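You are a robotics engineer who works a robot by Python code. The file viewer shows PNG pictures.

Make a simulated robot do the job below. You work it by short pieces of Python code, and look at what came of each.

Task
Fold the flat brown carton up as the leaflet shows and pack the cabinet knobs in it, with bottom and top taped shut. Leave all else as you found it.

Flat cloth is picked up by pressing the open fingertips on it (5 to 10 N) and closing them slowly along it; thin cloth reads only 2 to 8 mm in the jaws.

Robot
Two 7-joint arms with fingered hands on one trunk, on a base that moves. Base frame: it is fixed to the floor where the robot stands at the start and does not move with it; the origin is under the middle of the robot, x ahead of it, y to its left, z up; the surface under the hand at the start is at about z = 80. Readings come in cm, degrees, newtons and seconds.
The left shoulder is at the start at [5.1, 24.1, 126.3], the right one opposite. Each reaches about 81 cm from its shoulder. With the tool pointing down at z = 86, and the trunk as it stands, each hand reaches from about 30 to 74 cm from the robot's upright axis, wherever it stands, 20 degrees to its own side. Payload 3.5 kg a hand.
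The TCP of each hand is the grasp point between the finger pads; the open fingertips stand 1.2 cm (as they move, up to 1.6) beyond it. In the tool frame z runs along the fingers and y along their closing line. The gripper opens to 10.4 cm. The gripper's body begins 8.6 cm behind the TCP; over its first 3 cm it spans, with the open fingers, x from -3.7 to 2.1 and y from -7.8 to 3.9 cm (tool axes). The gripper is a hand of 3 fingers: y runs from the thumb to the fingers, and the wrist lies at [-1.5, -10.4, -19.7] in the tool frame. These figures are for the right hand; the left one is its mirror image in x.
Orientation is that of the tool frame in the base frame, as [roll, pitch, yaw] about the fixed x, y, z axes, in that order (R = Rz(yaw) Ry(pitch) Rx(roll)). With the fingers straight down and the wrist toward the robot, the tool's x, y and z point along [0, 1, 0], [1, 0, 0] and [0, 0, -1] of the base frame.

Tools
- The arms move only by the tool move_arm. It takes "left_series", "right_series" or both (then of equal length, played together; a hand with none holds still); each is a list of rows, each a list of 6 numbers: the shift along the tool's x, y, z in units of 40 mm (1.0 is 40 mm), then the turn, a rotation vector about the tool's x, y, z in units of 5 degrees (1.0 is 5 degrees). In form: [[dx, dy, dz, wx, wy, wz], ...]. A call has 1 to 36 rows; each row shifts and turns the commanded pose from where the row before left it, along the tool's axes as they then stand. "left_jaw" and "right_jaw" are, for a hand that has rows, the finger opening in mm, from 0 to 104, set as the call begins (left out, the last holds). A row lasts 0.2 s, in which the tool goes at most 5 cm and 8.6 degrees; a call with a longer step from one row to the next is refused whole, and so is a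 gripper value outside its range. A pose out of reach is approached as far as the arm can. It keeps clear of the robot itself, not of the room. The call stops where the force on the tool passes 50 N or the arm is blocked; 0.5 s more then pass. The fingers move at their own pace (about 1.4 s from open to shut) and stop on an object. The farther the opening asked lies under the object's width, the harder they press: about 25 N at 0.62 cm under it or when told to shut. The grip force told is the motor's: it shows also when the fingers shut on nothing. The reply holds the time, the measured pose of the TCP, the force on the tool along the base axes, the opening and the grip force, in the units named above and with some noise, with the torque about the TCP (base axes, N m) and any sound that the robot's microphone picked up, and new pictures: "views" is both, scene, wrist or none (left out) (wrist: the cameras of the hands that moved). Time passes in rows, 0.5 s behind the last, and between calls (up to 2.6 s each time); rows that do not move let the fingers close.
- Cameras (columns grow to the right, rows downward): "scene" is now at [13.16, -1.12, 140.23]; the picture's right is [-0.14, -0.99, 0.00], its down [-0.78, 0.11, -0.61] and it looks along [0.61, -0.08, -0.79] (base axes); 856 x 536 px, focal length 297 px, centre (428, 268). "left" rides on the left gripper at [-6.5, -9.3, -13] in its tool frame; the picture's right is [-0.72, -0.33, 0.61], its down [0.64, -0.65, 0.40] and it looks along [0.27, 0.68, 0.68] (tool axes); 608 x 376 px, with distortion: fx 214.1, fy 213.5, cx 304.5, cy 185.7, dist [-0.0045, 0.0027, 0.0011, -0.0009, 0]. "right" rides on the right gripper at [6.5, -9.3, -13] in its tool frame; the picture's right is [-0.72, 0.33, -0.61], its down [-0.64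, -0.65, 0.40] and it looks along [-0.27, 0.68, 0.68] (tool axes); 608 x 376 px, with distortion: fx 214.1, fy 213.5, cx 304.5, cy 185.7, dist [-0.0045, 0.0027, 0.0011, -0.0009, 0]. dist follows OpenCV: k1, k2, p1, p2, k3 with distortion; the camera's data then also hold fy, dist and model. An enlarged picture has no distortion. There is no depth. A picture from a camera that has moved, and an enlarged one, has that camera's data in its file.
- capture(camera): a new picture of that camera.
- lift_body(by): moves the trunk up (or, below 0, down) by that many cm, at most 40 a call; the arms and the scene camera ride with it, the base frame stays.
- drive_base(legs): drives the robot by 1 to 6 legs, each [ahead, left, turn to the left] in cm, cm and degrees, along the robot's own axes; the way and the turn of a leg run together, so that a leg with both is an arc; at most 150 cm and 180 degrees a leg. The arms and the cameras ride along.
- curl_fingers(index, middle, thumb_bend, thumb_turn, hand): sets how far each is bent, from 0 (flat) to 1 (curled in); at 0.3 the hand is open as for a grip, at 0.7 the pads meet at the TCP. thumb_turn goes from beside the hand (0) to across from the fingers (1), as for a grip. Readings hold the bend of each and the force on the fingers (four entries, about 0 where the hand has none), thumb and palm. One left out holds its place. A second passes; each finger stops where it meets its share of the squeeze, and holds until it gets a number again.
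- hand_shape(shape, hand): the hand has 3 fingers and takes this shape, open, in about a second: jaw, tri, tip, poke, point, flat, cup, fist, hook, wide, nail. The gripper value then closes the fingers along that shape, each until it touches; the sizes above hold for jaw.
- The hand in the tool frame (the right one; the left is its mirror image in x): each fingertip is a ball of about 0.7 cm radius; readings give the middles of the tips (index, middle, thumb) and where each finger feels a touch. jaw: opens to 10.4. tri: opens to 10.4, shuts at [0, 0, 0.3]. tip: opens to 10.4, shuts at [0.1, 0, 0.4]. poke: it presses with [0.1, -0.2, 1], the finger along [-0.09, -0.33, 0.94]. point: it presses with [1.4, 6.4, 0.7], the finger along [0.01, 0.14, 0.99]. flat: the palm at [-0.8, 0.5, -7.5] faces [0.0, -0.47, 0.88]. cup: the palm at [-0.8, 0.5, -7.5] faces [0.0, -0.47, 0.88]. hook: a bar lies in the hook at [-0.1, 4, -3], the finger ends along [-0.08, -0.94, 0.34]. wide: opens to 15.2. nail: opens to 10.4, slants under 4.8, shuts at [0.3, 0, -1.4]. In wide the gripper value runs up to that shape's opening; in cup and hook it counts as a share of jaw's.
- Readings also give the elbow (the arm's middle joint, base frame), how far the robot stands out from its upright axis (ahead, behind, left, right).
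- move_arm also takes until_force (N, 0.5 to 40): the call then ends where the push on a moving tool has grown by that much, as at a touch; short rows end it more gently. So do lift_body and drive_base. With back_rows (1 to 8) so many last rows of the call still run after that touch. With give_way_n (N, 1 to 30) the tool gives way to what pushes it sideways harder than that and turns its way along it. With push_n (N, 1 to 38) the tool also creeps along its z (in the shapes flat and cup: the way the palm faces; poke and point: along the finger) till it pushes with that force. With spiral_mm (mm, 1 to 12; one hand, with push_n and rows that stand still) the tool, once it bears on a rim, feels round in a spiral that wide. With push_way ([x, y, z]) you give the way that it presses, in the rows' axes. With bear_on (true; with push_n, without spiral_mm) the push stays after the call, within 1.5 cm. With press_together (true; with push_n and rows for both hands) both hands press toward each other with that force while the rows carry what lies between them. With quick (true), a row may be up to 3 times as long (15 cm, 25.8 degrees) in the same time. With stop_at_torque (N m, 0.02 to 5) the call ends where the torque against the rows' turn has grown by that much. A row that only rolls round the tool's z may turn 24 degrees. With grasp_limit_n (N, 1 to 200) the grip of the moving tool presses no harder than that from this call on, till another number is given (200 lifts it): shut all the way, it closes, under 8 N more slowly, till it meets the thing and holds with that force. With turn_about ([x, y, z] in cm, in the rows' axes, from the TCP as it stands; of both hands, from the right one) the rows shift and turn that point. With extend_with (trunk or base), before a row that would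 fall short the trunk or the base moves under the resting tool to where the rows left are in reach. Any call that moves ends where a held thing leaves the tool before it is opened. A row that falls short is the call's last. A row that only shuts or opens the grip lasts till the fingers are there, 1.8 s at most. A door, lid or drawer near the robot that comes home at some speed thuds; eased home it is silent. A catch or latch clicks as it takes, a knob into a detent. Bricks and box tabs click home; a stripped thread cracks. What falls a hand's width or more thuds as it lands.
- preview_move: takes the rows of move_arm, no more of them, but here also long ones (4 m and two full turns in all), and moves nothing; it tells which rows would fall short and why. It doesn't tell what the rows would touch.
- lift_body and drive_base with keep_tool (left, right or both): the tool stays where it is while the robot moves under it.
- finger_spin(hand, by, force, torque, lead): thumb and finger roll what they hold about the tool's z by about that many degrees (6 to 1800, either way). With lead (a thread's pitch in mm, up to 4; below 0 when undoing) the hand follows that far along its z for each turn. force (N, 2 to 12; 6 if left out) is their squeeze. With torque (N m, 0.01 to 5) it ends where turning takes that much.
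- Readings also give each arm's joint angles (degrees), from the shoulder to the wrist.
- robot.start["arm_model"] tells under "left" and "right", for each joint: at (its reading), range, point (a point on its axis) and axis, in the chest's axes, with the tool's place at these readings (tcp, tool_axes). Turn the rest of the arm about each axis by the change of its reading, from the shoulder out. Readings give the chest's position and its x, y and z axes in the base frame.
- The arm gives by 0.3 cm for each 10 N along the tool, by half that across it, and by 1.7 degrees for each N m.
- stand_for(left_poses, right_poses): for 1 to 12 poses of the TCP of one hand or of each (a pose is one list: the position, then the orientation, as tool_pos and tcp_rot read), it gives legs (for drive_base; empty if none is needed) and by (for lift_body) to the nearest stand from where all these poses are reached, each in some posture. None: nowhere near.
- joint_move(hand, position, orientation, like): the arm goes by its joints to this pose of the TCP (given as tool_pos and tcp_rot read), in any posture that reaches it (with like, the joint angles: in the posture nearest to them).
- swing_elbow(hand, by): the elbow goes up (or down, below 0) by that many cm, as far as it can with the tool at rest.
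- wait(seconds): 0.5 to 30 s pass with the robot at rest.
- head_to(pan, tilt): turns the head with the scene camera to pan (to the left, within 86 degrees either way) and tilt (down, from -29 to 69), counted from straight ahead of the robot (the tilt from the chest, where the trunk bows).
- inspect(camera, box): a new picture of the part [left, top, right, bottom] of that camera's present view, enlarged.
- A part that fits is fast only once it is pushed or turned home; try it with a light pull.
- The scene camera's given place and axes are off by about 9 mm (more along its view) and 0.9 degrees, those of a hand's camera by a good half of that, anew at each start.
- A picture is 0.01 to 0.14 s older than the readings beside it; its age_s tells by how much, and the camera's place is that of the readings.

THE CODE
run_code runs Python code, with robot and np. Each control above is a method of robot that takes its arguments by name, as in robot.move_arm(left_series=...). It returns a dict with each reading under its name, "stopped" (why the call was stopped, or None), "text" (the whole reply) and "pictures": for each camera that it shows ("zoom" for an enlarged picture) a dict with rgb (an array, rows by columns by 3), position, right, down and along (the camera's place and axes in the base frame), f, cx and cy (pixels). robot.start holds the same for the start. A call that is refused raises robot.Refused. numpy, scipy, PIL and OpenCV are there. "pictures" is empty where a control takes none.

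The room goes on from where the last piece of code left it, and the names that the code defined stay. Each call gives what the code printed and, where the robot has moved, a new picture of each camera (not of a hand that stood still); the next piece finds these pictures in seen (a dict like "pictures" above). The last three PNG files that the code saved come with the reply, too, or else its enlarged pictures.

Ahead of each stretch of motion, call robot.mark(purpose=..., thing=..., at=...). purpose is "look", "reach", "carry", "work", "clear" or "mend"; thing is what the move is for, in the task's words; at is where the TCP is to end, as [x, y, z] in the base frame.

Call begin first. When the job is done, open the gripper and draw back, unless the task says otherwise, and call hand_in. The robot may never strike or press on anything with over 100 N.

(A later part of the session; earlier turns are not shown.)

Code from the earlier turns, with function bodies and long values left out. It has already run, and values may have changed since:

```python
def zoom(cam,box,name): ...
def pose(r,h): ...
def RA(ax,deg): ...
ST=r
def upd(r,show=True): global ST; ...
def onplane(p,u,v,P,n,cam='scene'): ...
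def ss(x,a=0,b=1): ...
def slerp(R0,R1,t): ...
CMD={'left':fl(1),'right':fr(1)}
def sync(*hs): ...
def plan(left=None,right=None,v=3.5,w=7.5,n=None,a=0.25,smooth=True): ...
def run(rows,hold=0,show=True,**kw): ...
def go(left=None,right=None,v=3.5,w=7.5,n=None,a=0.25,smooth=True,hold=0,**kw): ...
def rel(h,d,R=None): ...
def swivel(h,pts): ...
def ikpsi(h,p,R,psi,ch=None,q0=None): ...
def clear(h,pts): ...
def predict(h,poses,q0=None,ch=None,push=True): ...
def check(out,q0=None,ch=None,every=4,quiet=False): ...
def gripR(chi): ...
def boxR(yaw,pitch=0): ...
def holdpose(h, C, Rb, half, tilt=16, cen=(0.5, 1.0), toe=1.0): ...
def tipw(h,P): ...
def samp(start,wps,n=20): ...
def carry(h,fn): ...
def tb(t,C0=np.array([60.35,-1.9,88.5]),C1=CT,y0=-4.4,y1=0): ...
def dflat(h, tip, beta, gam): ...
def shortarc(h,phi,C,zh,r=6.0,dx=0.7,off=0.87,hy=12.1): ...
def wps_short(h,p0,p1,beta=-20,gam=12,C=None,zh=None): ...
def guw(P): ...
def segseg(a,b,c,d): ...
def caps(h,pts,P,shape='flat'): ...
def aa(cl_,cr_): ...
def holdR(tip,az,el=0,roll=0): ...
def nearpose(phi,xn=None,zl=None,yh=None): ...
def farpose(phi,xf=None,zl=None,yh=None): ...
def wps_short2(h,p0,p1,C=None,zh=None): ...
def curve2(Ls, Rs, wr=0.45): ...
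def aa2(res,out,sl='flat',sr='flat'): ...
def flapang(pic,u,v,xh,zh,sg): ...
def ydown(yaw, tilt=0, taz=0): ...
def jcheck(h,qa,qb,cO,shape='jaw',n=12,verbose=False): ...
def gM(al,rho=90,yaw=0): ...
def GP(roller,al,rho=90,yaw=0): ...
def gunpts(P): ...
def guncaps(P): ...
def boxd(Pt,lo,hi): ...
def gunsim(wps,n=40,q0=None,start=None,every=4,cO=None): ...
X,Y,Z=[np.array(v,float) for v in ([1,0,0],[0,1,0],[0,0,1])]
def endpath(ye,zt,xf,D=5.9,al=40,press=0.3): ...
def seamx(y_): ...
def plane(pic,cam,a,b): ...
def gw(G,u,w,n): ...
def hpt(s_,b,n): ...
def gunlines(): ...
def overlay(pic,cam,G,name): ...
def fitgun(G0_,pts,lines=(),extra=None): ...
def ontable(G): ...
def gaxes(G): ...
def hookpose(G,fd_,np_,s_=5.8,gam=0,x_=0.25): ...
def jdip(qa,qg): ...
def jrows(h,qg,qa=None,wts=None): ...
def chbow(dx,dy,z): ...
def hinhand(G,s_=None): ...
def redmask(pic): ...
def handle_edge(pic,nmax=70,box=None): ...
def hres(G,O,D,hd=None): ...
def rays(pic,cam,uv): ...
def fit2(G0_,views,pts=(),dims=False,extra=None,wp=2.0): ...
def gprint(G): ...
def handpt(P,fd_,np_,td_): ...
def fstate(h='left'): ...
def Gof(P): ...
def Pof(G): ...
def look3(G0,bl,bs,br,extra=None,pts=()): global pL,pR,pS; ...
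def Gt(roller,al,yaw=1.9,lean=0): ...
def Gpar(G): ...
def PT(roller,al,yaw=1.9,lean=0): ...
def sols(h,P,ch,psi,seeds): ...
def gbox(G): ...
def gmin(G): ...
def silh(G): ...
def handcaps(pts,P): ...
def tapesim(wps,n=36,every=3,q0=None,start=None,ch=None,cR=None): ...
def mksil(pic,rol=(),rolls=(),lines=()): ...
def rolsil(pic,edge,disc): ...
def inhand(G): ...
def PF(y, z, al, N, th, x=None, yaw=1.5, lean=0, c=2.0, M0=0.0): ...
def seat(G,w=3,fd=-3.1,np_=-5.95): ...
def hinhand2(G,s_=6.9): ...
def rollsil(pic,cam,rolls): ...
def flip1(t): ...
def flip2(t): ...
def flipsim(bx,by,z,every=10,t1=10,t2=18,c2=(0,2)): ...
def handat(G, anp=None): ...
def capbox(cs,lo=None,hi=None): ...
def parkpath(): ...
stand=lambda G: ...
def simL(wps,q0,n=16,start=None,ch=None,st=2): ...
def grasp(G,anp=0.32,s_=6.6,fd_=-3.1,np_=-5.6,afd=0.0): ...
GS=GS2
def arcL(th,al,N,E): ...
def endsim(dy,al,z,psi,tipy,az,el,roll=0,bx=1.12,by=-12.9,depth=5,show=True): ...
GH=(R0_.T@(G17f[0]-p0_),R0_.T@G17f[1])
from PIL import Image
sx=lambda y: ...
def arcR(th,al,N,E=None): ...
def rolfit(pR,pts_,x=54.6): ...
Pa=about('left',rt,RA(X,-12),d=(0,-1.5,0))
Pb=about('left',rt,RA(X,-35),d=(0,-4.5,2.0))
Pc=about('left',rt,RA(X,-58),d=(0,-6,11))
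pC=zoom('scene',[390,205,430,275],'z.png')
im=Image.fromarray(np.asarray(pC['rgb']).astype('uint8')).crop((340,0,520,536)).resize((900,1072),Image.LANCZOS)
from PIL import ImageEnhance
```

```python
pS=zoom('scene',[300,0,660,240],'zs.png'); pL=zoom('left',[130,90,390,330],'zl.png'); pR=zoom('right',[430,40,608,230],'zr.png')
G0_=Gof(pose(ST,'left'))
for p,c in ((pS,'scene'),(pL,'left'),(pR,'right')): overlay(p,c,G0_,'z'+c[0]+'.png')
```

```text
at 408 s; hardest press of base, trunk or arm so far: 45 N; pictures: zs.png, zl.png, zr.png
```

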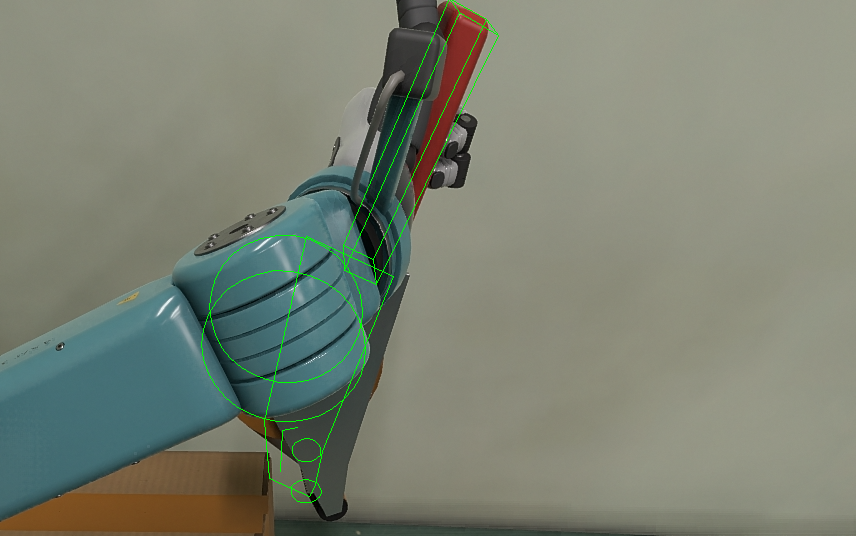

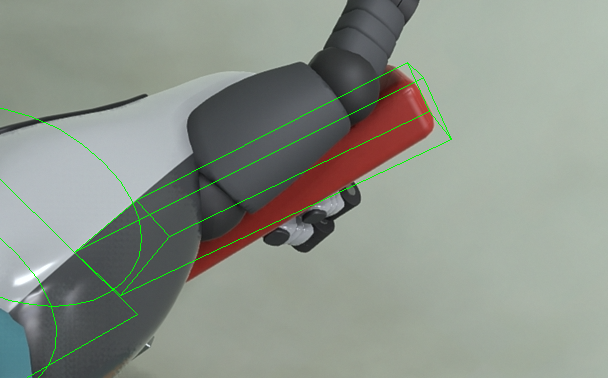

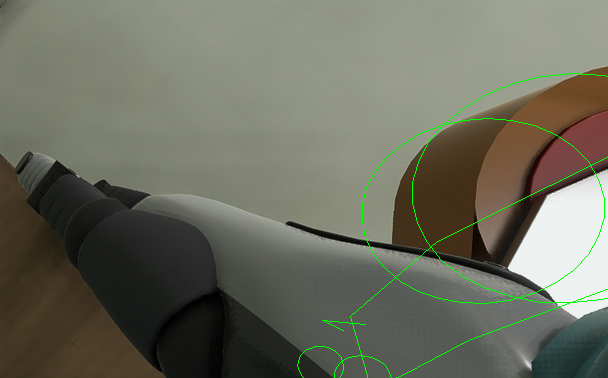

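```python
f1=rolsil(pC,None,[((627,216),0.5),((688,165),0.5),((660,208),0.5),((600,205),0.5)])
f2=rollsil(pR,'right',[((476,200),.5),((487,155),.5),((520,110),.5),((570,78),.5),((393,230),5.5),((400,180),5.5),((425,135),5.5)])
G=fit2(G0_,[(pL,'left',None),(pS,'scene',None)],pts=[(pS,'scene',(409,274),(18.11,.34,0)),(pR,'right',(546,196),(5.73,4.97,0))],extra=lambda G:f1(G)+f2(G),wp=1.5)
print(Gpar(G),Gpar(G0_),np.round(f1(G),2),np.round(f2(G),2)); inhand(G); inhand(G0_)
for p,c in ((pS,'scene'),(pL,'left'),(pR,'right')): overlay(p,c,G,'z'+c[0]+'.png')
```

```text
n [70, 70] rms [0.24, 0.63] dims 
(array([ 55.32, -13.64, 103.64]), np.float64(76.4), np.float64(11.2), np.float64(1.7)) (array([ 57.24, -12.03, 103.85]), np.float64(72.6), np.float64(0.8), np.float64(0.3)) [-0.05  0.13  0.08 -0.39] [-0.14  0.    0.15  0.19 -0.23 -0.13  0.35]
2 [-4.22 -7.03  4.51] 6.4 [-3.64 -6.01  0.27] 12 [-2.9  -4.72 -5.13] a [ 0.13  0.23 -0.96] b [-0.17 -0.95 -0.25] n [ 0.98 -0.19  0.09]
2 [-3.26 -7.29  4.57] 6.4 [-3.03 -5.94  0.39] 12 [-2.73 -4.23 -4.93] a [ 0.05  0.31 -0.95] b [-0.   -0.95 -0.31] n [ 1.   -0.02  0.05]
at 408 s; hardest press of base, trunk or arm so far: 45 N; pictures: zs.png, zl.png, zr.png
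```

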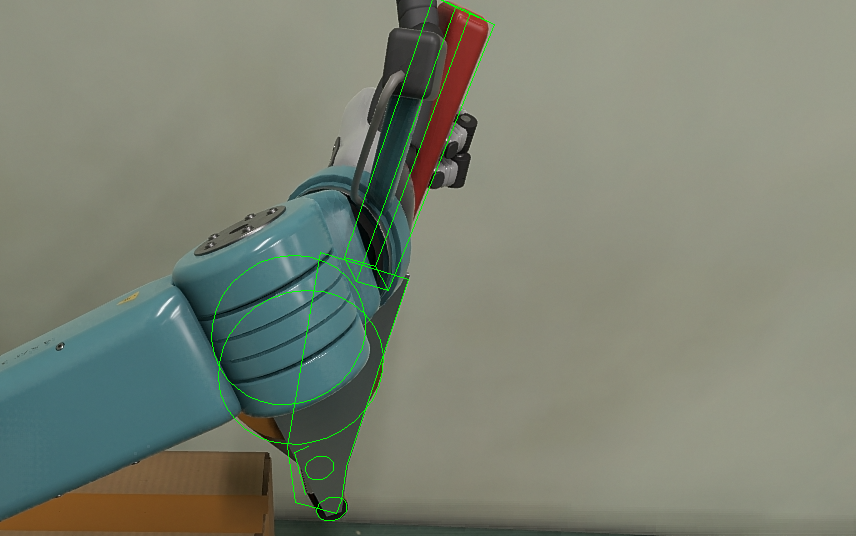

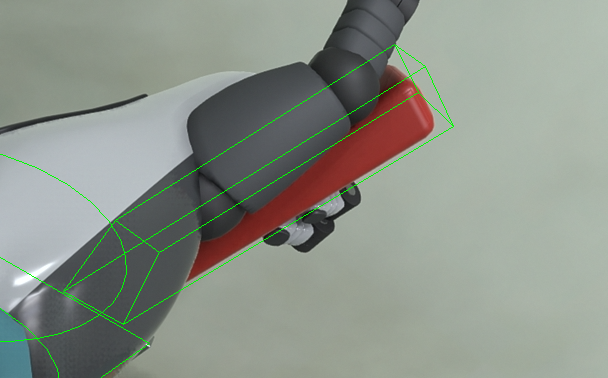

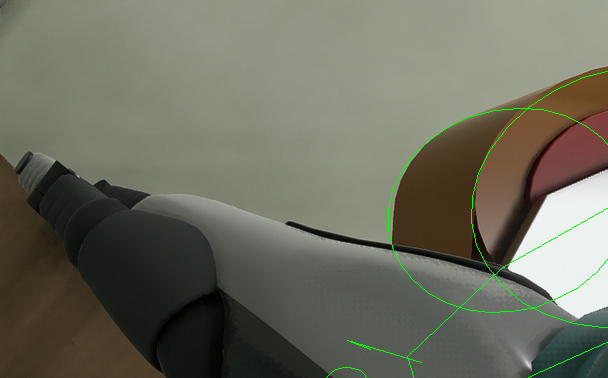

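```python
Pm=pose(ST,'left'); GH_old=GH; GH=(Pm[1].T@(G[0]-Pm[0]),Pm[1].T@G[1]); sync('left')
BLO=np.array([48.4,-8.8,80]); BHI=np.array([66.1,16.4,98.7])
pC=zoom('scene',[250,180,450,330],'z.png')
for nm,(u,v,z) in dict(nl=(117,298,98.7),).items(): print(nm,np.round(onplane(pC,u,v,[0,0,z],Z),2))
def parksim(wps,q0,ch,n=18,st=2,start=None):
    ps=samp(CMD['left'] if start is None else start,wps,n); pr=predict('left',ps,q0,ch)
    for P,x in list(zip(ps,pr))[st-1::st]:
        Gq=Gof(P); hc=handcaps(x[3],P)
        print('  ',*Gpar(Gq)[:3],np.round(x[0]).astype(int),'psi',round(swivel('left',x[3])),'elb',np.round(x[3][3]),'wr',np.round(x[3][5],1),'lw',round(clear('left',x[3])['lwall'],1),'gbox %.1f'%gbox(Gq),capbox(hc[:9]),'ERR %.1f %.1f'%(x[1],x[2]) if x[1]>.15 else '')
    return pr[-1][0]
Wp=[PT([63,-7,105],95,8),PT([70.5,2,102],122,6),PT([70.6,5,92],128,6),PT([70.6,5,81.3],130,6),PT([70.6,5,81.25],135.5,6)]
for zz in (124.7,121):
    ch=chbow(1.12,-12.9,zz)
    for psi in (0,):
        q0=ikpsi('left',*CMD['left'],psi,ch,ST['left_joint angles'])
        print('z',zz,'psi',psi,np.round(q0[0]),np.round(q0[3][3],1)); parksim(Wp,q0[0],ch)
```

```text
nl [48.16 16.83 98.7 ]
z 124.7 psi 0 [ 44. -21. -25. 100.  -9. -53.  91.] [ 25.9  -1.  104.5]
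   [ 58.83 -10.66 104.71] 84.6 9.7 [ 48 -10 -22 101   4 -48  97] psi 8 elb [ 29.   5. 104.] wr [ 44.7  -4.7 125.2] lw 23.0 gbox 4.9 (14.4, 'elb') 
   [ 62.14  -7.78 105.07] 92.8 8.4 [ 50   2 -21  99  14 -38 104] psi 15 elb [ 30.  11. 105.] wr [ 47.4   1.2 124. ] lw 21.3 gbox 5.2 (13.4, 'elb') 
   [ 65.06  -4.78 104.59] 101.1 7.6 [ 51  13 -22  94  23 -25 112] psi 24 elb [ 29.  17. 105.] wr [ 50.    7.  121.7] lw 15.5 gbox 4.7 (12.9, 'fore') 
   [ 67.97  -1.39 103.7 ] 109.4 6.9 [ 52  22 -24  85  37  -9 113] psi 33 elb [ 29.  21. 107.] wr [ 52.8  12.9 118.6] lw 10.9 gbox 3.8 (11.7, 'fore') 
   [ 70.07   1.3  102.59] 117.8 6.3 [ 56  32 -36  75  48   9 121] psi 48 elb [ 29.  26. 109.] wr [ 54.8  17.7 115. ] lw 6.8 gbox 2.9 (11.0, 'fore') 
   [70.55  3.39 99.97] 123.9 6.0 [ 57  36 -44  67  50  23 131] psi 57 elb [ 28.  27. 110.] wr [ 55.3  21.1 110.4] lw 5.4 gbox 1.2 (8.0, 'wr') 
   [70.59  5.03 92.81] 127.6 6.0 [ 56  33 -51  51  46  40 141] psi 63 elb [ 28.  26. 109.] wr [ 55.2  23.4 102. ] lw 6.9 gbox 0.4 (3.1, 'wr') 
   [70.61  4.93 84.69] 129.2 6.0 [ 61  15 -60   8  39  65 157] psi -113 elb [ 32.  17. 109.] wr [54.7 23.4 94. ] lw 8.4 gbox 0.3 (0.8, 'fore') ERR 0.9 0.8
   [70.6   5.   81.25] 135.5 6.0 [ 58  16 -60   8  40  69 159] psi -111 elb [ 31.  17. 108.] wr [52.9 23.8 91.5] lw 8.2 gbox 0.3 (1.6, 'fore') ERR 4.8 5.4
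z 121 psi 0 [ 50. -23. -24. 102.  -9. -59.  91.] [ 28.1  -1.7 102.7]
   [ 58.83 -10.66 104.71] 84.6 9.7 [ 54 -12 -20 103   4 -54  97] psi 7 elb [ 31.   4. 103.] wr [ 44.7  -4.7 125.2] lw 23.0 gbox 4.9 (11.9, 'elb') 
   [ 62.14  -7.78 105.07] 92.8 8.4 [ 55  -1 -18 101  15 -44 103] psi 13 elb [ 32.  10. 103.] wr [ 47.4   1.2 124. ] lw 22.3 gbox 5.2 (10.8, 'elb') 
   [ 65.06  -4.78 104.59] 101.1 7.6 [ 55  10 -18  97  24 -32 110] psi 20 elb [ 31.  16. 103.] wr [ 50.    7.  121.7] lw 16.6 gbox 4.7 (10.7, 'fore') 
   [ 67.97  -1.39 103.7 ] 109.4 6.9 [ 55  20 -20  89  37 -17 112] psi 28 elb [ 31.  21. 104.] wr [ 52.8  12.9 118.6] lw 11.6 gbox 3.8 (9.9, 'fore') 
   [ 70.07   1.3  102.59] 117.8 6.3 [ 57  31 -30  80  52   1 115] psi 42 elb [ 30.  25. 106.] wr [ 54.8  17.7 115. ] lw 7.0 gbox 2.9 (9.7, 'fore') 
   [70.55  3.39 99.97] 123.9 6.0 [ 58  38 -41  74  56  17 124] psi 55 elb [ 28.  28. 107.] wr [ 55.3  21.1 110.4] lw 4.3 gbox 1.2 (8.0, 'wr') 
   [70.59  5.03 92.81] 127.6 6.0 [ 56  38 -50  62  52  34 135] psi 63 elb [ 28.  28. 106.] wr [ 55.2  23.4 102. ] lw 4.6 gbox 0.4 (3.1, 'wr') 
   [70.61  4.93 84.69] 129.2 6.0 [ 56  29 -56  40  47  50 144] psi 67 elb [ 29.  24. 104.] wr [55.2 23.5 93.3] lw 8.3 gbox 0.3 (1.2, 'hand') 
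   [70.6   5.   81.25] 135.5 6.0 [ 58  21 -59  18  45  64 157] psi 69 elb [ 31.  19. 104.] wr [54.3 24.3 88.8] lw 7.6 gbox 0.3 (2.3, 'fore') ERR 1.5 1.4
at 408 s; hardest press of base, trunk or arm so far: 45 N; pictures: z.png
```

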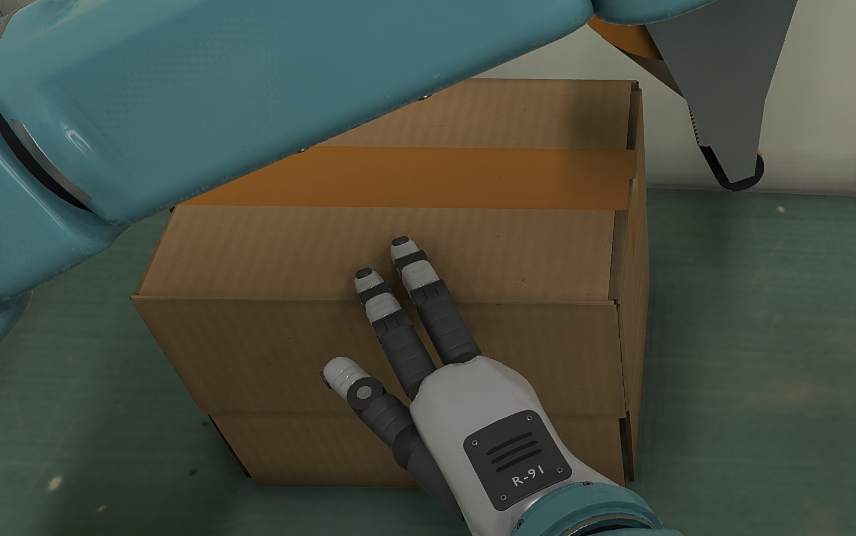

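```python
sync('right')
Pd=rel('right',[-2.0,-4.5,0]); rows,out=plan(right=[Pd],v=1.2); check(out,every=3)
BLO=np.array([46.4,-13.3,80]); BHI=np.array([64.1,11.7,98.7])
for yw in (9,12):
  Wp=[PT([62,-7,105],95,10),PT([69,1.5,102],122,yw),PT([69.2,4.5,92],130,yw),PT([69.2,4.5,81.25],135.5,yw)]
  for zz in (120,):
    ch=chbow(1.12,-12.9,zz)
    q0=ikpsi('left',*CMD['left'],0,ch,ST['left_joint angles'])
    print('yaw',yw,'z',zz,np.round(q0[0]),np.round(q0[3][3],1)); parksim(Wp,q0[0],ch)
```

```text
r 2 [42.3 -3.1 92.2] [ 41  15 -82 113 -23 -65  67] psi 47 elb [ 24.1 -42.1 100.3] wr [ 26.5 -14.3 103.2] 
r 4 [41.6 -4.8 92.2] [ 40  19 -82 117 -24 -65  67] psi 48 elb [ 23.5 -43.8 100.3] wr [ 25.7 -16.  103.2] 
right min clearance {'lwall': 45.2, 'leaf': 4.4, 'bwall': 43.0, 'bench': 13.5} max err 0.0 0.0
yaw 9 z 120 [ 52. -23. -24. 102.  -9. -61.  91.] [ 28.9  -1.7 102.2]
   [ 58.27 -10.7  104.69] 84.4 10.6 [ 55 -13 -21 104   2 -57  98] psi 7 elb [ 31.   4. 102.] wr [ 44.   -5.1 125.2] lw 23.0 gbox 4.7 (9.4, 'elb') 
   [ 61.12  -7.88 105.08] 92.4 10.1 [ 55  -2 -19 105  10 -48 105] psi 12 elb [ 32.   9. 102.] wr [ 46.1   0.5 124.1] lw 23.0 gbox 5.2 (8.5, 'elb') 
   [ 63.74  -5.05 104.61] 100.7 9.8 [ 54   8 -17 102  18 -37 113] psi 18 elb [ 31.  15. 101.] wr [ 48.3   6.  121.8] lw 17.7 gbox 4.7 (9.0, 'fore') 
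   [ 66.39  -1.9  103.73] 109.0 9.5 [ 52  16 -16  97  26 -24 117] psi 23 elb [ 30.  19. 101.] wr [ 50.6  11.6 118.8] lw 13.4 gbox 3.8 (9.0, 'fore') 
   [ 68.43   0.69 102.63] 117.3 9.2 [ 51  23 -16  90  37 -11 118] psi 28 elb [ 29.  22. 101.] wr [ 52.4  16.2 115.2] lw 10.2 gbox 3.1 (9.2, 'fore') 
   [ 69.1    2.57 100.53] 124.0 9.0 [ 48  29 -20  85  44   2 122] psi 35 elb [ 27.  25. 101.] wr [ 52.9  19.5 111. ] lw 7.5 gbox 1.7 (9.1, 'fore') 
   [69.18  4.31 94.24] 128.4 9.0 [ 45  34 -29  76  46  20 129] psi 47 elb [ 25.  27. 101.] wr [ 52.9  21.9 103.1] lw 5.6 gbox 0.9 (6.6, 'wr') 
   [69.21  4.79 87.92] 132.2 9.0 [ 44  33 -35  63  43  36 137] psi 52 elb [ 25.  26. 100.] wr [52.8 22.9 95.5] lw 6.5 gbox 1.0 (6.6, 'hand') 
   [69.2   4.5  81.25] 135.5 9.0 [ 48  25 -42  39  39  54 146] psi 55 elb [ 27.  22. 100.] wr [52.7 23.1 87.6] lw 8.9 gbox 0.9 (6.6, 'hand') 
yaw 12 z 120 [ 52. -23. -24. 102.  -9. -61.  91.] [ 28.9  -1.7 102.2]
   [ 58.31 -10.71 104.7 ] 84.4 10.6 [ 55 -13 -21 104   2 -57  98] psi 7 elb [ 31.   4. 102.] wr [ 44.   -5.1 125.2] lw 23.0 gbox 4.7 (9.4, 'elb') 
   [ 61.14  -7.89 105.08] 92.4 10.1 [ 55  -2 -19 104  10 -48 105] psi 12 elb [ 32.   9. 102.] wr [ 46.1   0.5 124.1] lw 23.0 gbox 5.2 (8.5, 'elb') 
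   [ 63.69  -5.07 104.61] 100.7 10.4 [ 54   8 -17 103  16 -38 113] psi 17 elb [ 31.  14. 101.] wr [ 48.1   5.8 121.8] lw 18.0 gbox 4.7 (9.0, 'fore') 
   [ 66.28  -1.9  103.72] 109.0 11.0 [ 51  15 -15  98  23 -25 118] psi 21 elb [ 30.  18. 101.] wr [ 50.1  11.1 118.7] lw 14.2 gbox 3.8 (8.8, 'fore') 
   [ 68.34   0.69 102.63] 117.4 11.7 [ 49  19 -12  92  30 -13 119] psi 23 elb [ 29.  21. 100.] wr [ 51.6  15.5 115.2] lw 11.8 gbox 3.0 (8.4, 'fore') 
   [ 69.12   2.58 100.52] 124.0 12.0 [ 45  24 -13  88  36  -2 122] psi 27 elb [27. 23. 99.] wr [ 52.1  18.6 110.9] lw 9.7 gbox 1.6 (7.9, 'fore') 
   [69.18  4.32 94.23] 128.4 12.0 [ 40  29 -19  80  39  16 127] psi 37 elb [25. 25. 99.] wr [ 52.   21.1 103.1] lw 7.5 gbox 0.5 (5.8, 'wr') 
   [69.2   4.79 87.92] 132.2 12.0 [ 39  29 -26  67  38  32 134] psi 43 elb [24. 25. 98.] wr [51.9 22.1 95.5] lw 7.8 gbox 0.6 (5.8, 'wr') 
   [69.2   4.5  81.25] 135.5 12.0 [ 42  24 -32  46  35  49 142] psi 46 elb [26. 22. 98.] wr [51.8 22.2 87.6] lw 9.8 gbox 0.5 (5.9, 'wr')
at 408 s; hardest press of base, trunk or arm so far: 45 N; pictures: none, as the robot has not moved
```

```python
robot.mark(purpose='carry',thing='carton',at=[float(x) for x in np.round(Pd[0],1)])
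r=run(rows)
pC=zoom('scene',[260,190,460,340],'z.png')
```

```text
t 409.2 stopped: None
  L [60.29, -23.55, 126.77] [119.3, 85.3, 57.2] F [-0.8, 1.0, -4.9] M [-0.48, -0.19, -0.01] gap 6.96 grip 31.7 ff [16.0, 16.5, 0.0, 0.0, 14.8, 16.6] 
     q [75.9, 11.0, -65.8, 99.6, -3.1, -58.1, 149.4] elb [35.14, 14.27, 115.71]
  R [41.46, -4.68, 92.3] [148.3, -0.1, 121.0] F [0.6, 4.0, 12.1] M [0.29, -0.72, 0.25] gap 9.61 grip 0.0 ff [8.0, 4.5, 0.0, 0.0, 0.0, 0.1] 
     q [37.5, 17.9, -79.6, 116.4, -23.4, -64.3, 63.9] elb [22.53, -43.45, 99.57]
  chest [4.46, -12.91, 124.67] [0.9954, 0.0037, -0.0961] out [60.8, 24.0, 33.4, 36.5] base [1.12, -12.91, 0.0]
  >> left_touch: [[-0.54, -0.9, -5.51], [0.98, -1.02, -6.03], [-4.2, -1.34, -7.09]]
  >> right_touch: [[1.07, 9.3, -2.03], [-1.18, 10.43, -1.43], -]
  >> right joints allow a turn about the tool's z of: [50.0, -130.0]
  >> hardest press of base, trunk or arm so far: 45 N
  >> stops so far: 1
at 409 s; hardest press of base, trunk or arm so far: 45 N; pictures: scene, right, z.png
```

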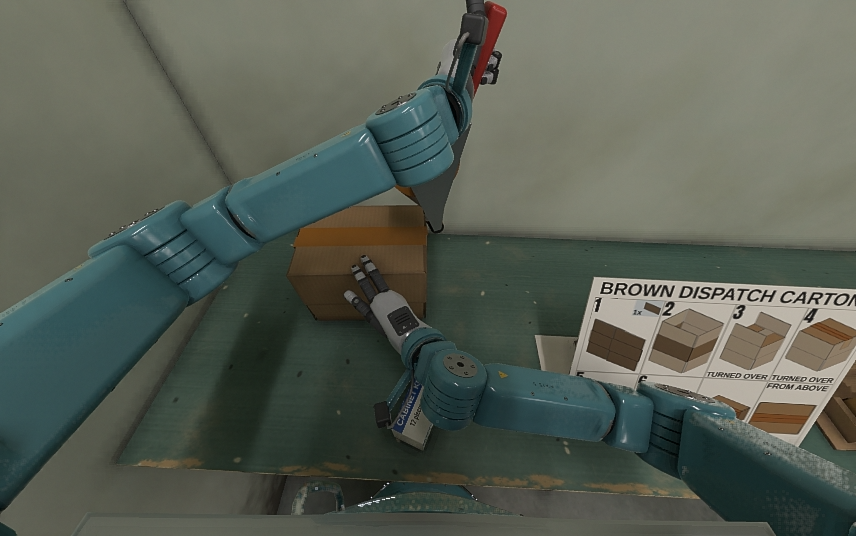

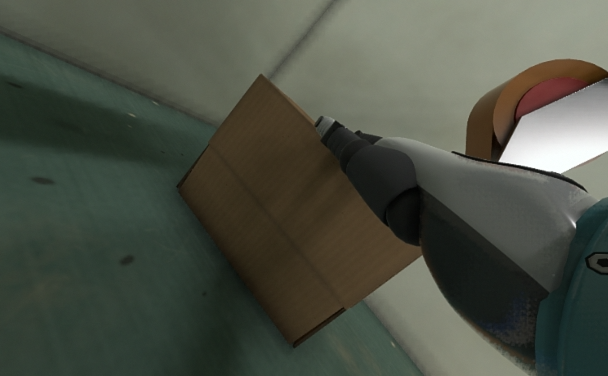

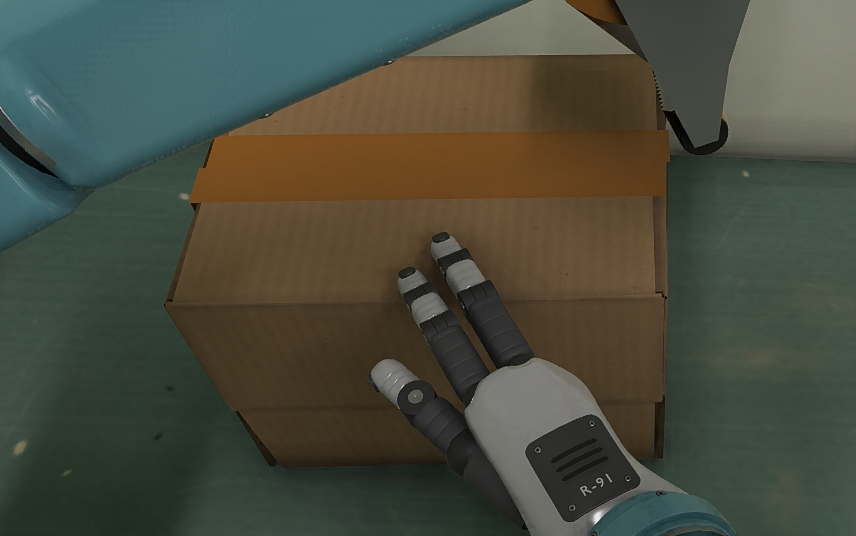

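```python
K={nm:onplane(pC,u,v,[0,0,z],Z) for nm,(u,v,z) in dict(nl=(166,304,98.6),nr=(666,296,98.4),fr=(655,55,98.7),fm=(400,57,98.7),bl=(270,466,80),br=(662,458,80)).items()}
for k,v in K.items(): print(k,np.round(v,2))
Y0=np.degrees(np.arctan2(K['nr'][0]-K['nl'][0],K['nl'][1]-K['nr'][1])); mid=(K['nl']+K['nr'])/2; C0=np.r_[(mid+RA(Z,Y0)@np.array([8.75,0,0]))[:2],93.7]; print(Y0,C0)
C1=np.array([54.0,-2,88.8]); C2=np.array([51.5,-1,85.0])
for by in (-13,-8,-4):
    for zz in (120,123): flipsim(1.12,by,zz,every=30)
```

```text
nl [45.73 11.91 98.6 ]
nr [ 47.03 -12.42  98.4 ]
fr [ 65.23 -11.4   98.7 ]
fm [64.55  3.84 98.7 ]
bl [47.19 12.43 80.  ]
br [ 48.35 -12.3   80.  ]
3.054735185565307 [55.12  0.21 93.7 ]
base 1.12 -13 z 120
   q0 [ -8.  -0.  13. 122.  60. -43.  41.]
    f1 l [53.7  3.9 95.3] [  57   27  -26   79   72 -112  124] psi 37 elb [ 30.2  23.6 103.7] wr [ 55.4  16.7 113.6] {'benc': 5.3} 
    f2 l [54.1  4.9 91.5] [  59   25  -30   65   72 -112  118] psi 39 elb [ 31.2  22.5 104.4] wr [ 58.4  17.7 109.3] {'lwal': 2.6} 
   q0 [  8.   4. -39. 109. -20. -29. 117.]
    f1 r [53.7 -7.9 95.3] [ 71   9 -56  70  78 -91 144] psi 52 elb [ 35.5 -39.4 107.8] wr [ 55.4 -20.7 113.6] {'leaf': -1.6, 'benc': 4.4} 
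    f2 r [54.1 -6.9 91.5] [ 78   5 -71  53  95 -85 137] psi 67 elb [ 36.5 -37.1 110.3] wr [ 58.4 -19.7 109.4] {'leaf': -2.1} 
base 1.12 -13 z 123
   q0 [ -8.  -0.  13. 115.  65. -40.  33.]
    f1 l [53.7  3.9 95.3] [  52   23  -22   75   64 -112  118] psi 32 elb [ 29.2  21.8 105.2] wr [ 55.4  16.7 113.6] {} 
    f2 l [54.1  4.9 91.5] [  56   20  -25   58   63 -112  112] psi 33 elb [ 30.7  20.4 106.3] wr [ 58.4  17.7 109.3] {'lwal': 5.5} 
   q0 [  7.   4. -39. 103. -24. -22. 122.]
    f1 r [53.7 -7.9 95.3] [ 69   9 -59  65  79 -87 140] psi 54 elb [ 34.6 -39.1 110.4] wr [ 55.4 -20.7 113.6] {'leaf': 0.3, 'benc': 7.6} 
    f2 r [54.1 -6.9 91.5] [ 74   2 -69  45  92 -84 131] psi 64 elb [ 35.4 -35.4 112.2] wr [ 58.4 -19.7 109.4] {'leaf': -0.6} 
base 1.12 -8 z 120
   q0 [ -9.   3.   1. 123.  46. -34.  53.]
    f1 l [53.7  3.9 95.3] [  56   20  -27   80   68 -112  129] psi 33 elb [ 31.1  25.4 102.9] wr [ 55.4  16.7 113.6] {'lwal': 6.4, 'benc': 4.7} 
    f2 l [54.1  4.9 91.5] [  58   19  -29   66   68 -112  123] psi 34 elb [ 31.9  24.4 103.4] wr [ 58.4  17.7 109.3] {'lwal': 0.2, 'benc': 7.9} 
   q0 [  3.   7. -30. 115.  -2. -27. 100.]
    f1 r [53.7 -7.9 95.3] [  64   12  -44   75   72 -100  140] psi 42 elb [ 33.9 -36.4 105.1] wr [ 55.4 -20.7 113.6] {'leaf': -1.1, 'benc': 4.4} 
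    f2 r [54.1 -6.9 91.5] [ 70  11 -57  60  84 -93 136] psi 54 elb [ 35.2 -35.3 107.4] wr [ 58.4 -19.7 109.4] {'leaf': -1.7, 'benc': 6.6} 
base 1.12 -8 z 123
   q0 [-10.   3.   1. 116.  54. -30.  44.]
    f1 l [53.7  3.9 95.3] [  52   17  -23   76   60 -112  123] psi 28 elb [ 29.9  23.6 104.4] wr [ 55.4  16.7 113.6] {'benc': 7.8} 
    f2 l [54.1  4.9 91.5] [  55   14  -23   60   59 -112  116] psi 27 elb [ 31.1  22.4 105.4] wr [ 58.4  17.7 109.3] {'lwal': 3.1} 
   q0 [  2.   6. -30. 108.  -1. -20.  99.]
    f1 r [53.7 -7.9 95.3] [ 62  12 -46  71  71 -96 136] psi 44 elb [ 33.  -36.3 107.7] wr [ 55.4 -20.7 113.6] {'leaf': 0.4, 'benc': 7.7} 
    f2 r [54.1 -6.9 91.5] [ 69   9 -59  53  84 -90 131] psi 56 elb [ 34.5 -34.2 110.1] wr [ 58.4 -19.7 109.4] {'leaf': -0.7} 
base 1.12 -4 z 120
   q0 [ -8.   6.  -9. 123.  29. -28.  69.]
    f1 l [53.7  3.9 95.3] [  57   15  -27   80   64 -112  131] psi 30 elb [ 31.7  26.5 102.4] wr [ 55.4  16.7 113.6] {'lwal': 5.2, 'benc': 4.7} 
    f2 l [54.1  4.9 91.5] [  58   13  -28   66   64 -112  126] psi 30 elb [ 32.3  25.6 102.9] wr [ 58.4  17.7 109.3] {'lwal': -1.7, 'benc': 6.6} 
   q0 [ -0.   7. -22. 117.  16. -27.  83.]
    f1 r [53.7 -7.9 95.3] [  59   12  -32   78   65 -108  135] psi 32 elb [ 32.6 -32.9 103.1] wr [ 55.4 -20.7 113.6] {'leaf': -0.0, 'benc': 4.4} 
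    f2 r [54.1 -6.9 91.5] [  64   12  -43   63   74 -102  133] psi 42 elb [ 33.8 -32.4 105. ] wr [ 58.4 -19.7 109.4] {'leaf': -0.0, 'benc': 6.4} 
base 1.12 -4 z 123
   q0 [ -9.   6.  -9. 116.  36. -23.  61.]
    f1 l [53.7  3.9 95.3] [  53   12  -24   76   58 -111  126] psi 26 elb [ 30.5  25.2 104.3] wr [ 55.4  16.7 113.6] {'lwal': 7.1, 'benc': 7.6} 
    f2 l [54.1  4.9 91.5] [  57   12  -29   60   62 -108  121] psi 30 elb [ 31.6  24.9 105.7] wr [ 58.4  17.7 109.3] {'lwal': 0.6} 
   q0 [ -1.   7. -22. 111.  21. -21.  77.]
    f1 r [53.7 -7.9 95.3] [  57   12  -34   74   64 -104  131] psi 33 elb [ 31.5 -32.8 105.5] wr [ 55.4 -20.7 113.6] {'leaf': 2.0, 'benc': 7.6} 
    f2 r [54.1 -6.9 91.5] [ 64  12 -49  57  77 -96 128] psi 47 elb [ 33.3 -32.1 108.3] wr [ 58.4 -19.7 109.4] {'leaf': 1.2}
at 409 s; hardest press of base, trunk or arm so far: 45 N; pictures: none, as the robot has not moved
```

```python
import itertools,time
def mkflips(C0,Y0,C1,C2,a1=90,a2=90):
    def f1(t):
        a=a1*ss(t,0.1,0.88); C=C0+(C1-C0)*ss(t,0.05,0.6); r_=np.radians(a)
        need=80+13.7*np.cos(r_)+8.8*np.sin(r_)
        return np.array([C[0],C[1],need+1.5*min(ss(t,0,0.14),1-ss(t,0.84,1))]),boxR(Y0*(1-ss(t,.1,.8)),a)
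    def f2(t):
        a=a2*ss(t,0.1,0.88); C=C1+(C2-C1)*ss(t,0.1,0.8); r_=np.radians(a)
        need=80+8.8*np.cos(r_)+5.0*np.sin(r_)
        return np.array([C[0],C[1],need+1.5*min(ss(t,0,0.14),1-ss(t,0.84,1))]),boxR(0,a)
    return f1,f2
def evalflip(bx,by,z,C1x,C1y,C2x,t1,t2,a1,a2,c2=(0,2),n=12):
    ch=chbow(bx,by,z); f1,f2=mkflips(C0,Y0,np.array([C1x,C1y,88.8]),np.array([C2x,C1y,85]),a1,a2); o={}
    for h in ('left','right'):
        ps=[holdpose(h,*f1(t),11.8,tilt=t1,cen=(0,0)) for t in np.linspace(0,1,n)]
        q0=ikpsi(h,*ps[0],5,ch,[10,10,0,120,35,-50,75])[0]
        ps+=samp(holdpose(h,*f1(1),14,tilt=t1,cen=(0,0)),[holdpose(h,*f2(0),14,tilt=t2,cen=c2)],8)+[holdpose(h,*f2(t),11.8,tilt=t2,cen=c2) for t in np.linspace(0,1,n)]
        pr=predict(h,ps,q0,ch); w={}
        for q,e,ea,pts in pr:
            for k,v in clear(h,pts).items(): w[k]=min(w.get(k,99),v)
        o[h]=(w,max(x[1] for x in pr),np.round(pr[-1][0]).astype(int))
    return o
t0=time.time()
for cfg in [(1.12,-7,124,52,-1,49,0,10,88,84),(1.12,-7,127,52,-1,49,0,10,88,84),(1.12,-7,124,51,-1,46,0,10,88,84),(1.12,-7,127,51,-1,46,0,10,88,84),(-2,-7,124,52,-1,49,0,10,88,84),(1.12,-10,126,52,-1,48,0,10,88,84),(1.12,-13,126,52,0,48,0,10,88,84),(1.12,-7,130,51,-1,46,0,10,88,84)]:
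    o=evalflip(*cfg); print(cfg,'L wall %.1f bench %.1f err %.1f'%(o['left'][0]['lwall'],o['left'][0]['bench'],o['left'][1]),o['left'][2],'R leaf %.1f bench %.1f err %.1f'%(o['right'][0]['leaf'],o['right'][0]['bench'],o['right'][1]),o['right'][2])
print(time.time()-t0)
```

```text
(1.12, -7, 124, 52, -1, 49, 0, 10, 88, 84) L wall 3.3 bench 4.6 err 0.0 [  37   14  -14   91   49 -112  118] R leaf 2.6 bench 4.6 err 1.2 [ 46  11 -37  86  56 -98 135]
(1.12, -7, 127, 52, -1, 49, 0, 10, 88, 84) L wall -9.2 bench 4.6 err 14.3 [ 104   30 -139   86  142  -37  109] R leaf 3.5 bench 4.6 err 0.0 [ 45  12 -41  81  57 -92 133]
(1.12, -7, 124, 51, -1, 46, 0, 10, 88, 84) L wall 3.1 bench 4.6 err 0.0 [  33   17  -15   99   53 -112  123] R leaf 3.3 bench 4.6 err 1.5 [  42   12  -36   95   54 -100  139]
(1.12, -7, 127, 51, -1, 46, 0, 10, 88, 84) L wall -9.5 bench 4.6 err 14.7 [ 58  43 -67  94  85 -72 133] R leaf 4.5 bench 4.6 err 0.0 [ 39  12 -37  90  53 -96 135]
(-2, -7, 124, 52, -1, 49, 0, 10, 88, 84) L wall 3.9 bench 4.6 err 0.0 [  43   12  -14   81   48 -110  114] R leaf 2.7 bench 4.6 err 0.0 [ 58  16 -52  76  69 -86 136]
(1.12, -10, 126, 52, -1, 48, 0, 10, 88, 84) L wall -8.0 bench 4.6 err 17.9 [ 107   37 -139   90  138  -38  109] R leaf 2.7 bench 4.6 err 0.0 [ 46   9 -42  83  55 -93 137]
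(1.12, -13, 126, 52, 0, 48, 0, 10, 88, 84) L wall 10.5 bench 4.6 err 0.0 [  33   19   -7   88   51 -112  109] R leaf 2.0 bench 4.6 err 0.0 [ 51   6 -51  78  58 -87 142]
(1.12, -7, 130, 51, -1, 46, 0, 10, 88, 84) L wall -8.9 bench 4.6 err 12.9 [  98   33 -136   89  132  -33  114] R leaf 5.5 bench 4.6 err 0.0 [ 38  12 -39  84  53 -91 132]
7.892839431762695
at 409 s; hardest press of base, trunk or arm so far: 45 N; pictures: none, as the robot has not moved
```

```python
for cfg in [(1.12,-12.9,z,c1x,c1y,c2x,t1,10,88,84) for z in (124,126,128) for (c1x,c2x) in ((52,48),(50,46)) for c1y in (1,3) for t1 in (2,6)]:
    o=evalflip(*cfg); print(cfg[2:7],'L wall %.1f bench %.1f err %.1f'%(o['left'][0]['lwall'],o['left'][0]['bench'],o['left'][1]),o['left'][2],'R leaf %.1f bench %.1f err %.1f'%(o['right'][0]['leaf'],o['right'][0]['bench'],o['right'][1]),o['right'][2])
```

```text
(124, 52, 1, 48, 2) L wall 7.3 bench 5.5 err 0.0 [  35   25  -10   91   58 -112  113] R leaf 0.9 bench 5.5 err 0.0 [ 55   7 -53  81  61 -87 146]
(124, 52, 1, 48, 6) L wall 6.1 bench 6.0 err 0.0 [  35   24  -10   91   58 -112  113] R leaf 0.8 bench 6.0 err 0.0 [ 55   7 -53  81  61 -87 146]
(124, 52, 3, 48, 2) L wall 6.1 bench 5.5 err 0.0 [  36   29  -11   90   61 -110  112] R leaf 1.4 bench 5.5 err 0.0 [ 57   5 -56  78  62 -85 147]
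(124, 52, 3, 48, 6) L wall 4.9 bench 6.0 err 0.0 [  36   31  -14   90   64 -108  113] R leaf 1.4 bench 6.0 err 0.0 [ 57   5 -56  78  62 -85 147]
(124, 50, 1, 46, 2) L wall 6.6 bench 5.5 err 0.0 [  32   26   -9   97   60 -112  116] R leaf 1.6 bench 5.5 err 0.0 [ 51   7 -51  86  58 -90 148]
(124, 50, 1, 46, 6) L wall 5.3 bench 6.0 err 0.0 [  32   26  -10   97   60 -112  116] R leaf 1.5 bench 6.0 err 0.0 [ 51   7 -51  86  58 -90 148]
(124, 50, 3, 46, 2) L wall 5.3 bench 5.5 err 0.0 [  32   31  -11   95   64 -110  115] R leaf 1.7 bench 5.5 err 0.0 [ 53   5 -54  84  58 -88 149]
(124, 50, 3, 46, 6) L wall 4.1 bench 6.0 err 0.0 [  32   33  -13   95   66 -107  116] R leaf 1.9 bench 6.0 err 0.0 [ 53   5 -54  84  58 -88 149]
(126, 52, 1, 48, 2) L wall 9.3 bench 5.5 err 0.0 [  34   22   -9   88   54 -111  109] R leaf 5.1 bench 5.5 err 14.2 [ 34 -23   3  83 164 113 -77]
(126, 52, 1, 48, 6) L wall 7.9 bench 6.0 err 0.0 [  34   24  -11   88   56 -109  111] R leaf 1.5 bench 6.0 err 0.0 [ 54   7 -55  77  61 -84 143]
(126, 52, 3, 48, 2) L wall 7.5 bench 5.5 err 0.0 [  34   26  -10   86   57 -109  108] R leaf 7.1 bench 5.5 err 15.4 [ 34 -23   1  81 164 111 -75]
(126, 52, 3, 48, 6) L wall 6.3 bench 6.0 err 0.0 [  34   28  -12   86   60 -107  110] R leaf 2.2 bench 6.0 err 0.0 [ 56   5 -59  74  63 -81 145]
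(126, 50, 1, 46, 2) L wall 8.4 bench 5.5 err 0.0 [  30   24   -9   93   56 -111  112] R leaf 6.1 bench 5.5 err 14.5 [ 29 -23  -1  89 164 115 -77]
(126, 50, 1, 46, 6) L wall 7.0 bench 6.0 err 0.0 [  30   25  -10   93   58 -110  113] R leaf 2.1 bench 6.0 err 0.0 [ 49   7 -52  83  57 -87 145]
(126, 50, 3, 46, 2) L wall 6.7 bench 5.5 err 0.0 [  30   28   -9   92   60 -109  111] R leaf 7.9 bench 5.5 err 15.3 [ 30 -23  -3  87 164 113 -74]
(126, 50, 3, 46, 6) L wall 5.5 bench 6.0 err 0.0 [  31   30  -12   92   62 -107  112] R leaf 2.8 bench 6.0 err 0.0 [ 52   5 -56  80  59 -84 147]
(128, 52, 1, 48, 2) L wall 9.7 bench 5.5 err 0.0 [  32   22   -9   84   52 -108  107] R leaf 3.2 bench 5.5 err 0.0 [ 52   6 -55  73  60 -82 141]
(128, 52, 1, 48, 6) L wall 9.6 bench 6.0 err 0.0 [  32   22  -10   84   52 -107  107] R leaf 2.4 bench 6.0 err 0.0 [ 52   6 -56  73  61 -81 141]
(128, 52, 3, 48, 2) L wall 7.1 bench 5.5 err 0.0 [  33   26  -12   83   58 -105  106] R leaf 3.8 bench 5.5 err 0.0 [ 55   4 -60  70  63 -78 142]
(128, 52, 3, 48, 6) L wall 7.1 bench 6.0 err 0.0 [  33   26  -12   83   57 -105  106] R leaf 3.1 bench 6.0 err 0.0 [ 55   4 -60  70  63 -78 142]
(128, 50, 1, 46, 2) L wall 9.2 bench 5.5 err 0.0 [  29   23   -9   90   54 -108  109] R leaf 3.6 bench 5.5 err 0.0 [ 48   7 -53  80  57 -84 143]
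(128, 50, 1, 46, 6) L wall 8.9 bench 6.0 err 0.0 [  29   23   -9   90   54 -108  109] R leaf 2.8 bench 6.0 err 0.0 [ 48   7 -53  80  57 -84 143]
(128, 50, 3, 46, 2) L wall 6.4 bench 5.5 err 0.0 [  29   28  -12   89   59 -105  109] R leaf 4.3 bench 5.5 err 0.0 [ 50   4 -56  77  57 -82 144]
(128, 50, 3, 46, 6) L wall 6.4 bench 6.0 err 0.0 [  29   28  -12   89   59 -105  109] R leaf 3.3 bench 6.0 err 0.0 [ 50   4 -56  77  57 -82 144]
at 409 s; hardest press of base, trunk or arm so far: 45 N; pictures: none, as the robot has not moved
```

```python
sync('right')
cc=C0+RA(Z,Y0)@np.array([0,0,0.]); BLO=np.array([46.0,-12.4,80]); BHI=np.array([65.0,12.6,98.7])
Rrdy=holdpose('right',C0+np.array([-4,0,4.5]),boxR(Y0),16.5,tilt=14,cen=(0,0))
Rw=[rel('right',[0,0,3.0]),(np.array([40.0,-9.5,98.5]),slerp(CMD['right'][1],Rrdy[1],0.45)),Rrdy]
Lw=[PT([57,-12,106.5],82,11),PT([59.5,-9.5,108.5],88,10.5),PT([62,-7,109.7],95,10)]
F=curve2(Lw,Rw); rows,out=plan(left=F['left'],right=F['right'],v=3.2,w=7.5); res=check(out,every=3)
for x,P,xl,Pl in zip(res['right'],out['right'],res['left'],out['left']):
    c=caps('right',x[3],P); print(np.round(tipw('right',P),1),capbox(c),'aa %.1f %s %s'%aa(handcaps(xl[3],Pl),c))
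q0=ikpsi('left',*Lw[-1],12,None,res['left'][-1][0]); print(np.round(q0[0]),np.round(q0[3][3],1))
```

```text
l 2 [ 60.6 -20.6 130. ] [ 79  16 -65 103  -2 -56 154] psi 65 elb [ 35.1  17.1 117. ] wr [ 42.3  -8.  127. ] 
l 5 [ 61.5 -17.5 132.1] [ 78  20 -62 103  -1 -52 155] psi 64 elb [ 34.6  19.2 117.1] wr [ 43.3  -5.1 128. ] 
l 8 [ 62.5 -15.4 133.1] [ 78  22 -60 103  -1 -49 157] psi 63 elb [ 34.2  20.3 117. ] wr [ 44.4  -3.2 128.2] 
l 11 [ 63.3 -13.2 134. ] [ 77  25 -58 102  -1 -45 159] psi 61 elb [ 33.7  21.5 116.7] wr [ 45.3  -1.2 128.3] 
l 14 [ 64.1 -11.  134.7] [ 76  27 -56 101  -1 -41 160] psi 60 elb [ 33.2  22.6 116.4] wr [ 46.2   0.8 128.3] 
l 17 [ 64.6  -9.5 135. ] [ 75  28 -55 101  -1 -39 162] psi 59 elb [ 32.9  23.2 116.1] wr [ 46.8   2.2 128.2] 
l 18 [ 64.6  -9.4 135.1] [ 74  28 -54 100  -1 -39 162] psi 59 elb [ 32.8  23.3 116.1] wr [ 46.8   2.3 128.1] 
left min clearance {'lwall': 8.9, 'leaf': 26.0, 'bwall': 24.3, 'bench': 29.3} max err 0.0 0.0
r 2 [41.5 -4.7 94.8] [ 39  17 -78 120 -20 -69  61] psi 45 elb [ 23.6 -43.2 100.2] wr [ 25.7 -15.9 106. ] 
r 5 [41.  -6.2 97.2] [ 34  21 -72 126 -18 -66  72] psi 42 elb [ 21.4 -45.2  99.4] wr [ 25.5 -18.7 107.4] 
r 8 [40.1 -9.1 98.4] [ 25  27 -64 132 -19 -59  87] psi 38 elb [ 17.  -48.5  98.5] wr [ 24.6 -22.9 106.9] 
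r 11 [ 40.5 -10.1  98.5] [ 16  28 -56 131 -21 -50 104] psi 32 elb [ 13.  -48.8  97.4] wr [ 24.7 -24.5 104.9] 
r 14 [ 42.7 -10.6  98.5] [  9  23 -48 126 -20 -41 118] psi 25 elb [ 10.2 -47.   96.1] wr [ 26.1 -24.9 102.8] 
r 17 [ 45.  -10.7  98.4] [  6  18 -43 121 -18 -36 127] psi 19 elb [  9.1 -44.6  95.3] wr [ 27.6 -24.5 101.5] 
r 18 [ 45.2 -10.7  98.4] [  6  18 -42 121 -18 -36 127] psi 19 elb [  9.1 -44.4  95.2] wr [ 27.8 -24.5 101.4] 
right min clearance {'lwall': 49.0, 'leaf': 5.3, 'bwall': 42.1, 'bench': 11.1} max err 0.0 0.0
arm-arm 14.9
[48.9 -1.5 99.9] (-0.9, 'fing') aa 10.5 plate2 fing
[ 48.9  -1.5 100.8] (-0.0, 'fing') aa 10.1 plate2 fing
[ 48.9  -1.5 102. ] (1.2, 'fing') aa 9.8 plate2 fing
[ 49.1  -2.  102.9] (2.1, 'fing') aa 9.0 plate2 fing
[ 49.4  -3.6 103.5] (2.8, 'fing') aa 7.5 plate2 fing
[ 49.5  -5.5 103.9] (3.3, 'fing') aa 6.4 plate2 fing
[ 49.5  -7.6 104.1] (3.6, 'fing') aa 5.7 roller fing
[ 49.4  -9.6 103.9] (3.6, 'fing') aa 5.4 roller fing
[ 49.4 -11.3 103.5] (3.4, 'fing') aa 5.7 roller fing
[ 49.5 -12.6 102.8] (2.9, 'fing') aa 6.5 roller fing
[ 49.7 -13.6 102. ] (2.2, 'fing') aa 7.5 roller fing
[ 50.1 -14.6 101. ] (1.7, 'fing') aa 8.5 roller fing
[ 50.6 -15.3 100. ] (1.5, 'fing') aa 9.6 roller fing
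[ 51.2 -16.   99. ] (1.5, 'fing') aa 10.7 roller fing
[ 51.8 -16.5  97.8] (1.8, 'fing') aa 11.7 roller fing
[ 52.5 -16.7  96.8] (2.2, 'fing') aa 12.7 roller fing
[ 53.1 -16.9  96. ] (2.4, 'fing') aa 13.3 roller thumb
[ 53.4 -16.9  95.4] (2.5, 'fing') aa 13.5 roller thumb
[ 53.6 -16.9  95.2] (2.5, 'fing') aa 13.6 roller thumb
[ 54.  -1. -17. 100.  14. -43. 104.] [ 30.8  10.1 106.6]
at 409 s; hardest press of base, trunk or arm so far: 45 N; pictures: none, as the robot has not moved
```

```python
robot.mark(purpose='carry',thing='tape gun',at=[float(x) for x in np.round(Lw[-1][0],1)])
r=run(rows,show=False)
r=upd(robot.swing_elbow(hand='left',by=-9.5),False)
r=upd(robot.lift_body(by=-3.7)); sync()
print(Gpar(Gof(pose(ST,'left'))))
Wp=[PT([66.5,-1.5,104],112,11),PT([69.8,2.5,100],124,11),PT([70,4.5,92],130,11),PT([70,4.5,82.2],135,11)]
parksim(Wp,None,None)
```

```text
t 416.6 stopped: None
  L [64.71, -9.28, 131.43] [0.2, 74.3, -62.2] F [0.0, 0.6, -4.2] M [-0.35, -0.16, -0.01] gap 7.02 grip 31.4 ff [15.8, 15.9, 0.1, 0.1, 13.3, 18.2] 
     q [52.4, -17.4, -1.7, 102.7, 16.9, -50.2, 80.0] elb [29.49, 2.15, 102.81]
  R [45.47, -11.04, 93.67] [-121.1, -74.1, 6.4] F [0.5, -0.2, 0.2] M [-0.01, 0.01, 0.02] gap 9.61 grip 0.1 ff [0.0, 0.0, 0.0, 0.0, 0.0, 0.0] 
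     q [5.8, 17.5, -41.5, 121.6, -16.9, -37.7, 125.2] elb [9.14, -44.2, 91.33]
  chest [5.48, -12.84, 121.01] [0.9923, 0.0036, -0.1242] out [65.5, 24.0, 30.7, 38.2] base [1.11, -12.91, 0.0]
  >> left_touch: [[-0.52, -0.92, -5.54], [1.02, -1.05, -6.04], [-3.96, -1.39, -7.12]]
  >> hardest press of base, trunk or arm so far: 45 N
  >> stops so far: 1
(array([ 61.96,  -6.83, 106.09]), np.float64(94.7), np.float64(10.0), np.float64(0.3))
   [ 63.56  -4.78 105.53] 100.9 10.4 [ 51  -9  -2 102  24 -44  86] psi -5 elb [ 30.   7. 101.] wr [ 48.    6.2 122.7] lw 22.9 gbox 5.6 (9.7, 'fore') 
   [ 65.17  -2.92 104.7 ] 107.0 10.7 [ 49   0  -3 100  31 -35  93] psi 2 elb [ 30.  11. 100.] wr [ 49.2   9.7 120.3] lw 21.2 gbox 4.8 (8.6, 'fore') 
   [ 66.78  -1.14 103.83] 113.0 11.0 [ 48   8  -6  96  37 -24  99] psi 10 elb [ 29.  15. 100.] wr [ 50.4  12.9 117.7] lw 16.9 gbox 3.9 (7.8, 'fore') 
   [ 68.58   1.   102.28] 118.4 11.0 [ 47  18 -11  89  47 -11 102] psi 21 elb [ 28.  20. 100.] wr [ 52.   16.2 114.5] lw 12.4 gbox 2.5 (7.8, 'fore') 
   [ 69.79   2.48 100.06] 123.9 11.0 [ 48  28 -21  83  58   5 105] psi 35 elb [ 27.  24. 102.] wr [ 53.   18.8 110.5] lw 8.1 gbox 1.3 (7.9, 'fore') 
   [69.94  3.89 96.29] 127.1 11.0 [ 48  34 -32  77  59  19 115] psi 48 elb [ 26.  27. 103.] wr [ 53.1  20.7 105.7] lw 5.5 gbox 0.2 (6.1, 'wr') 
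   [70.    4.52 91.71] 130.2 11.0 [ 47  35 -39  68  55  31 124] psi 54 elb [ 26.  27. 102.] wr [ 53.   21.8 100. ] lw 5.5 gbox 0.5 (4.7, 'wr') 
   [70.01  4.78 87.07] 132.6 11.0 [ 48  32 -44  57  52  42 133] psi 58 elb [ 26.  26. 102.] wr [53.  22.4 94.5] lw 6.9 gbox 0.5 (5.2, 'wr') 
   [70.   4.5 82.2] 135.0 11.0 [ 50  25 -49  38  48  55 142] psi 60 elb [ 28.  22. 101.] wr [52.9 22.4 88.8] lw 9.5 gbox 0.5 (5.2, 'wr')
at 417 s; hardest press of base, trunk or arm so far: 45 N; pictures: scene, right, left
```

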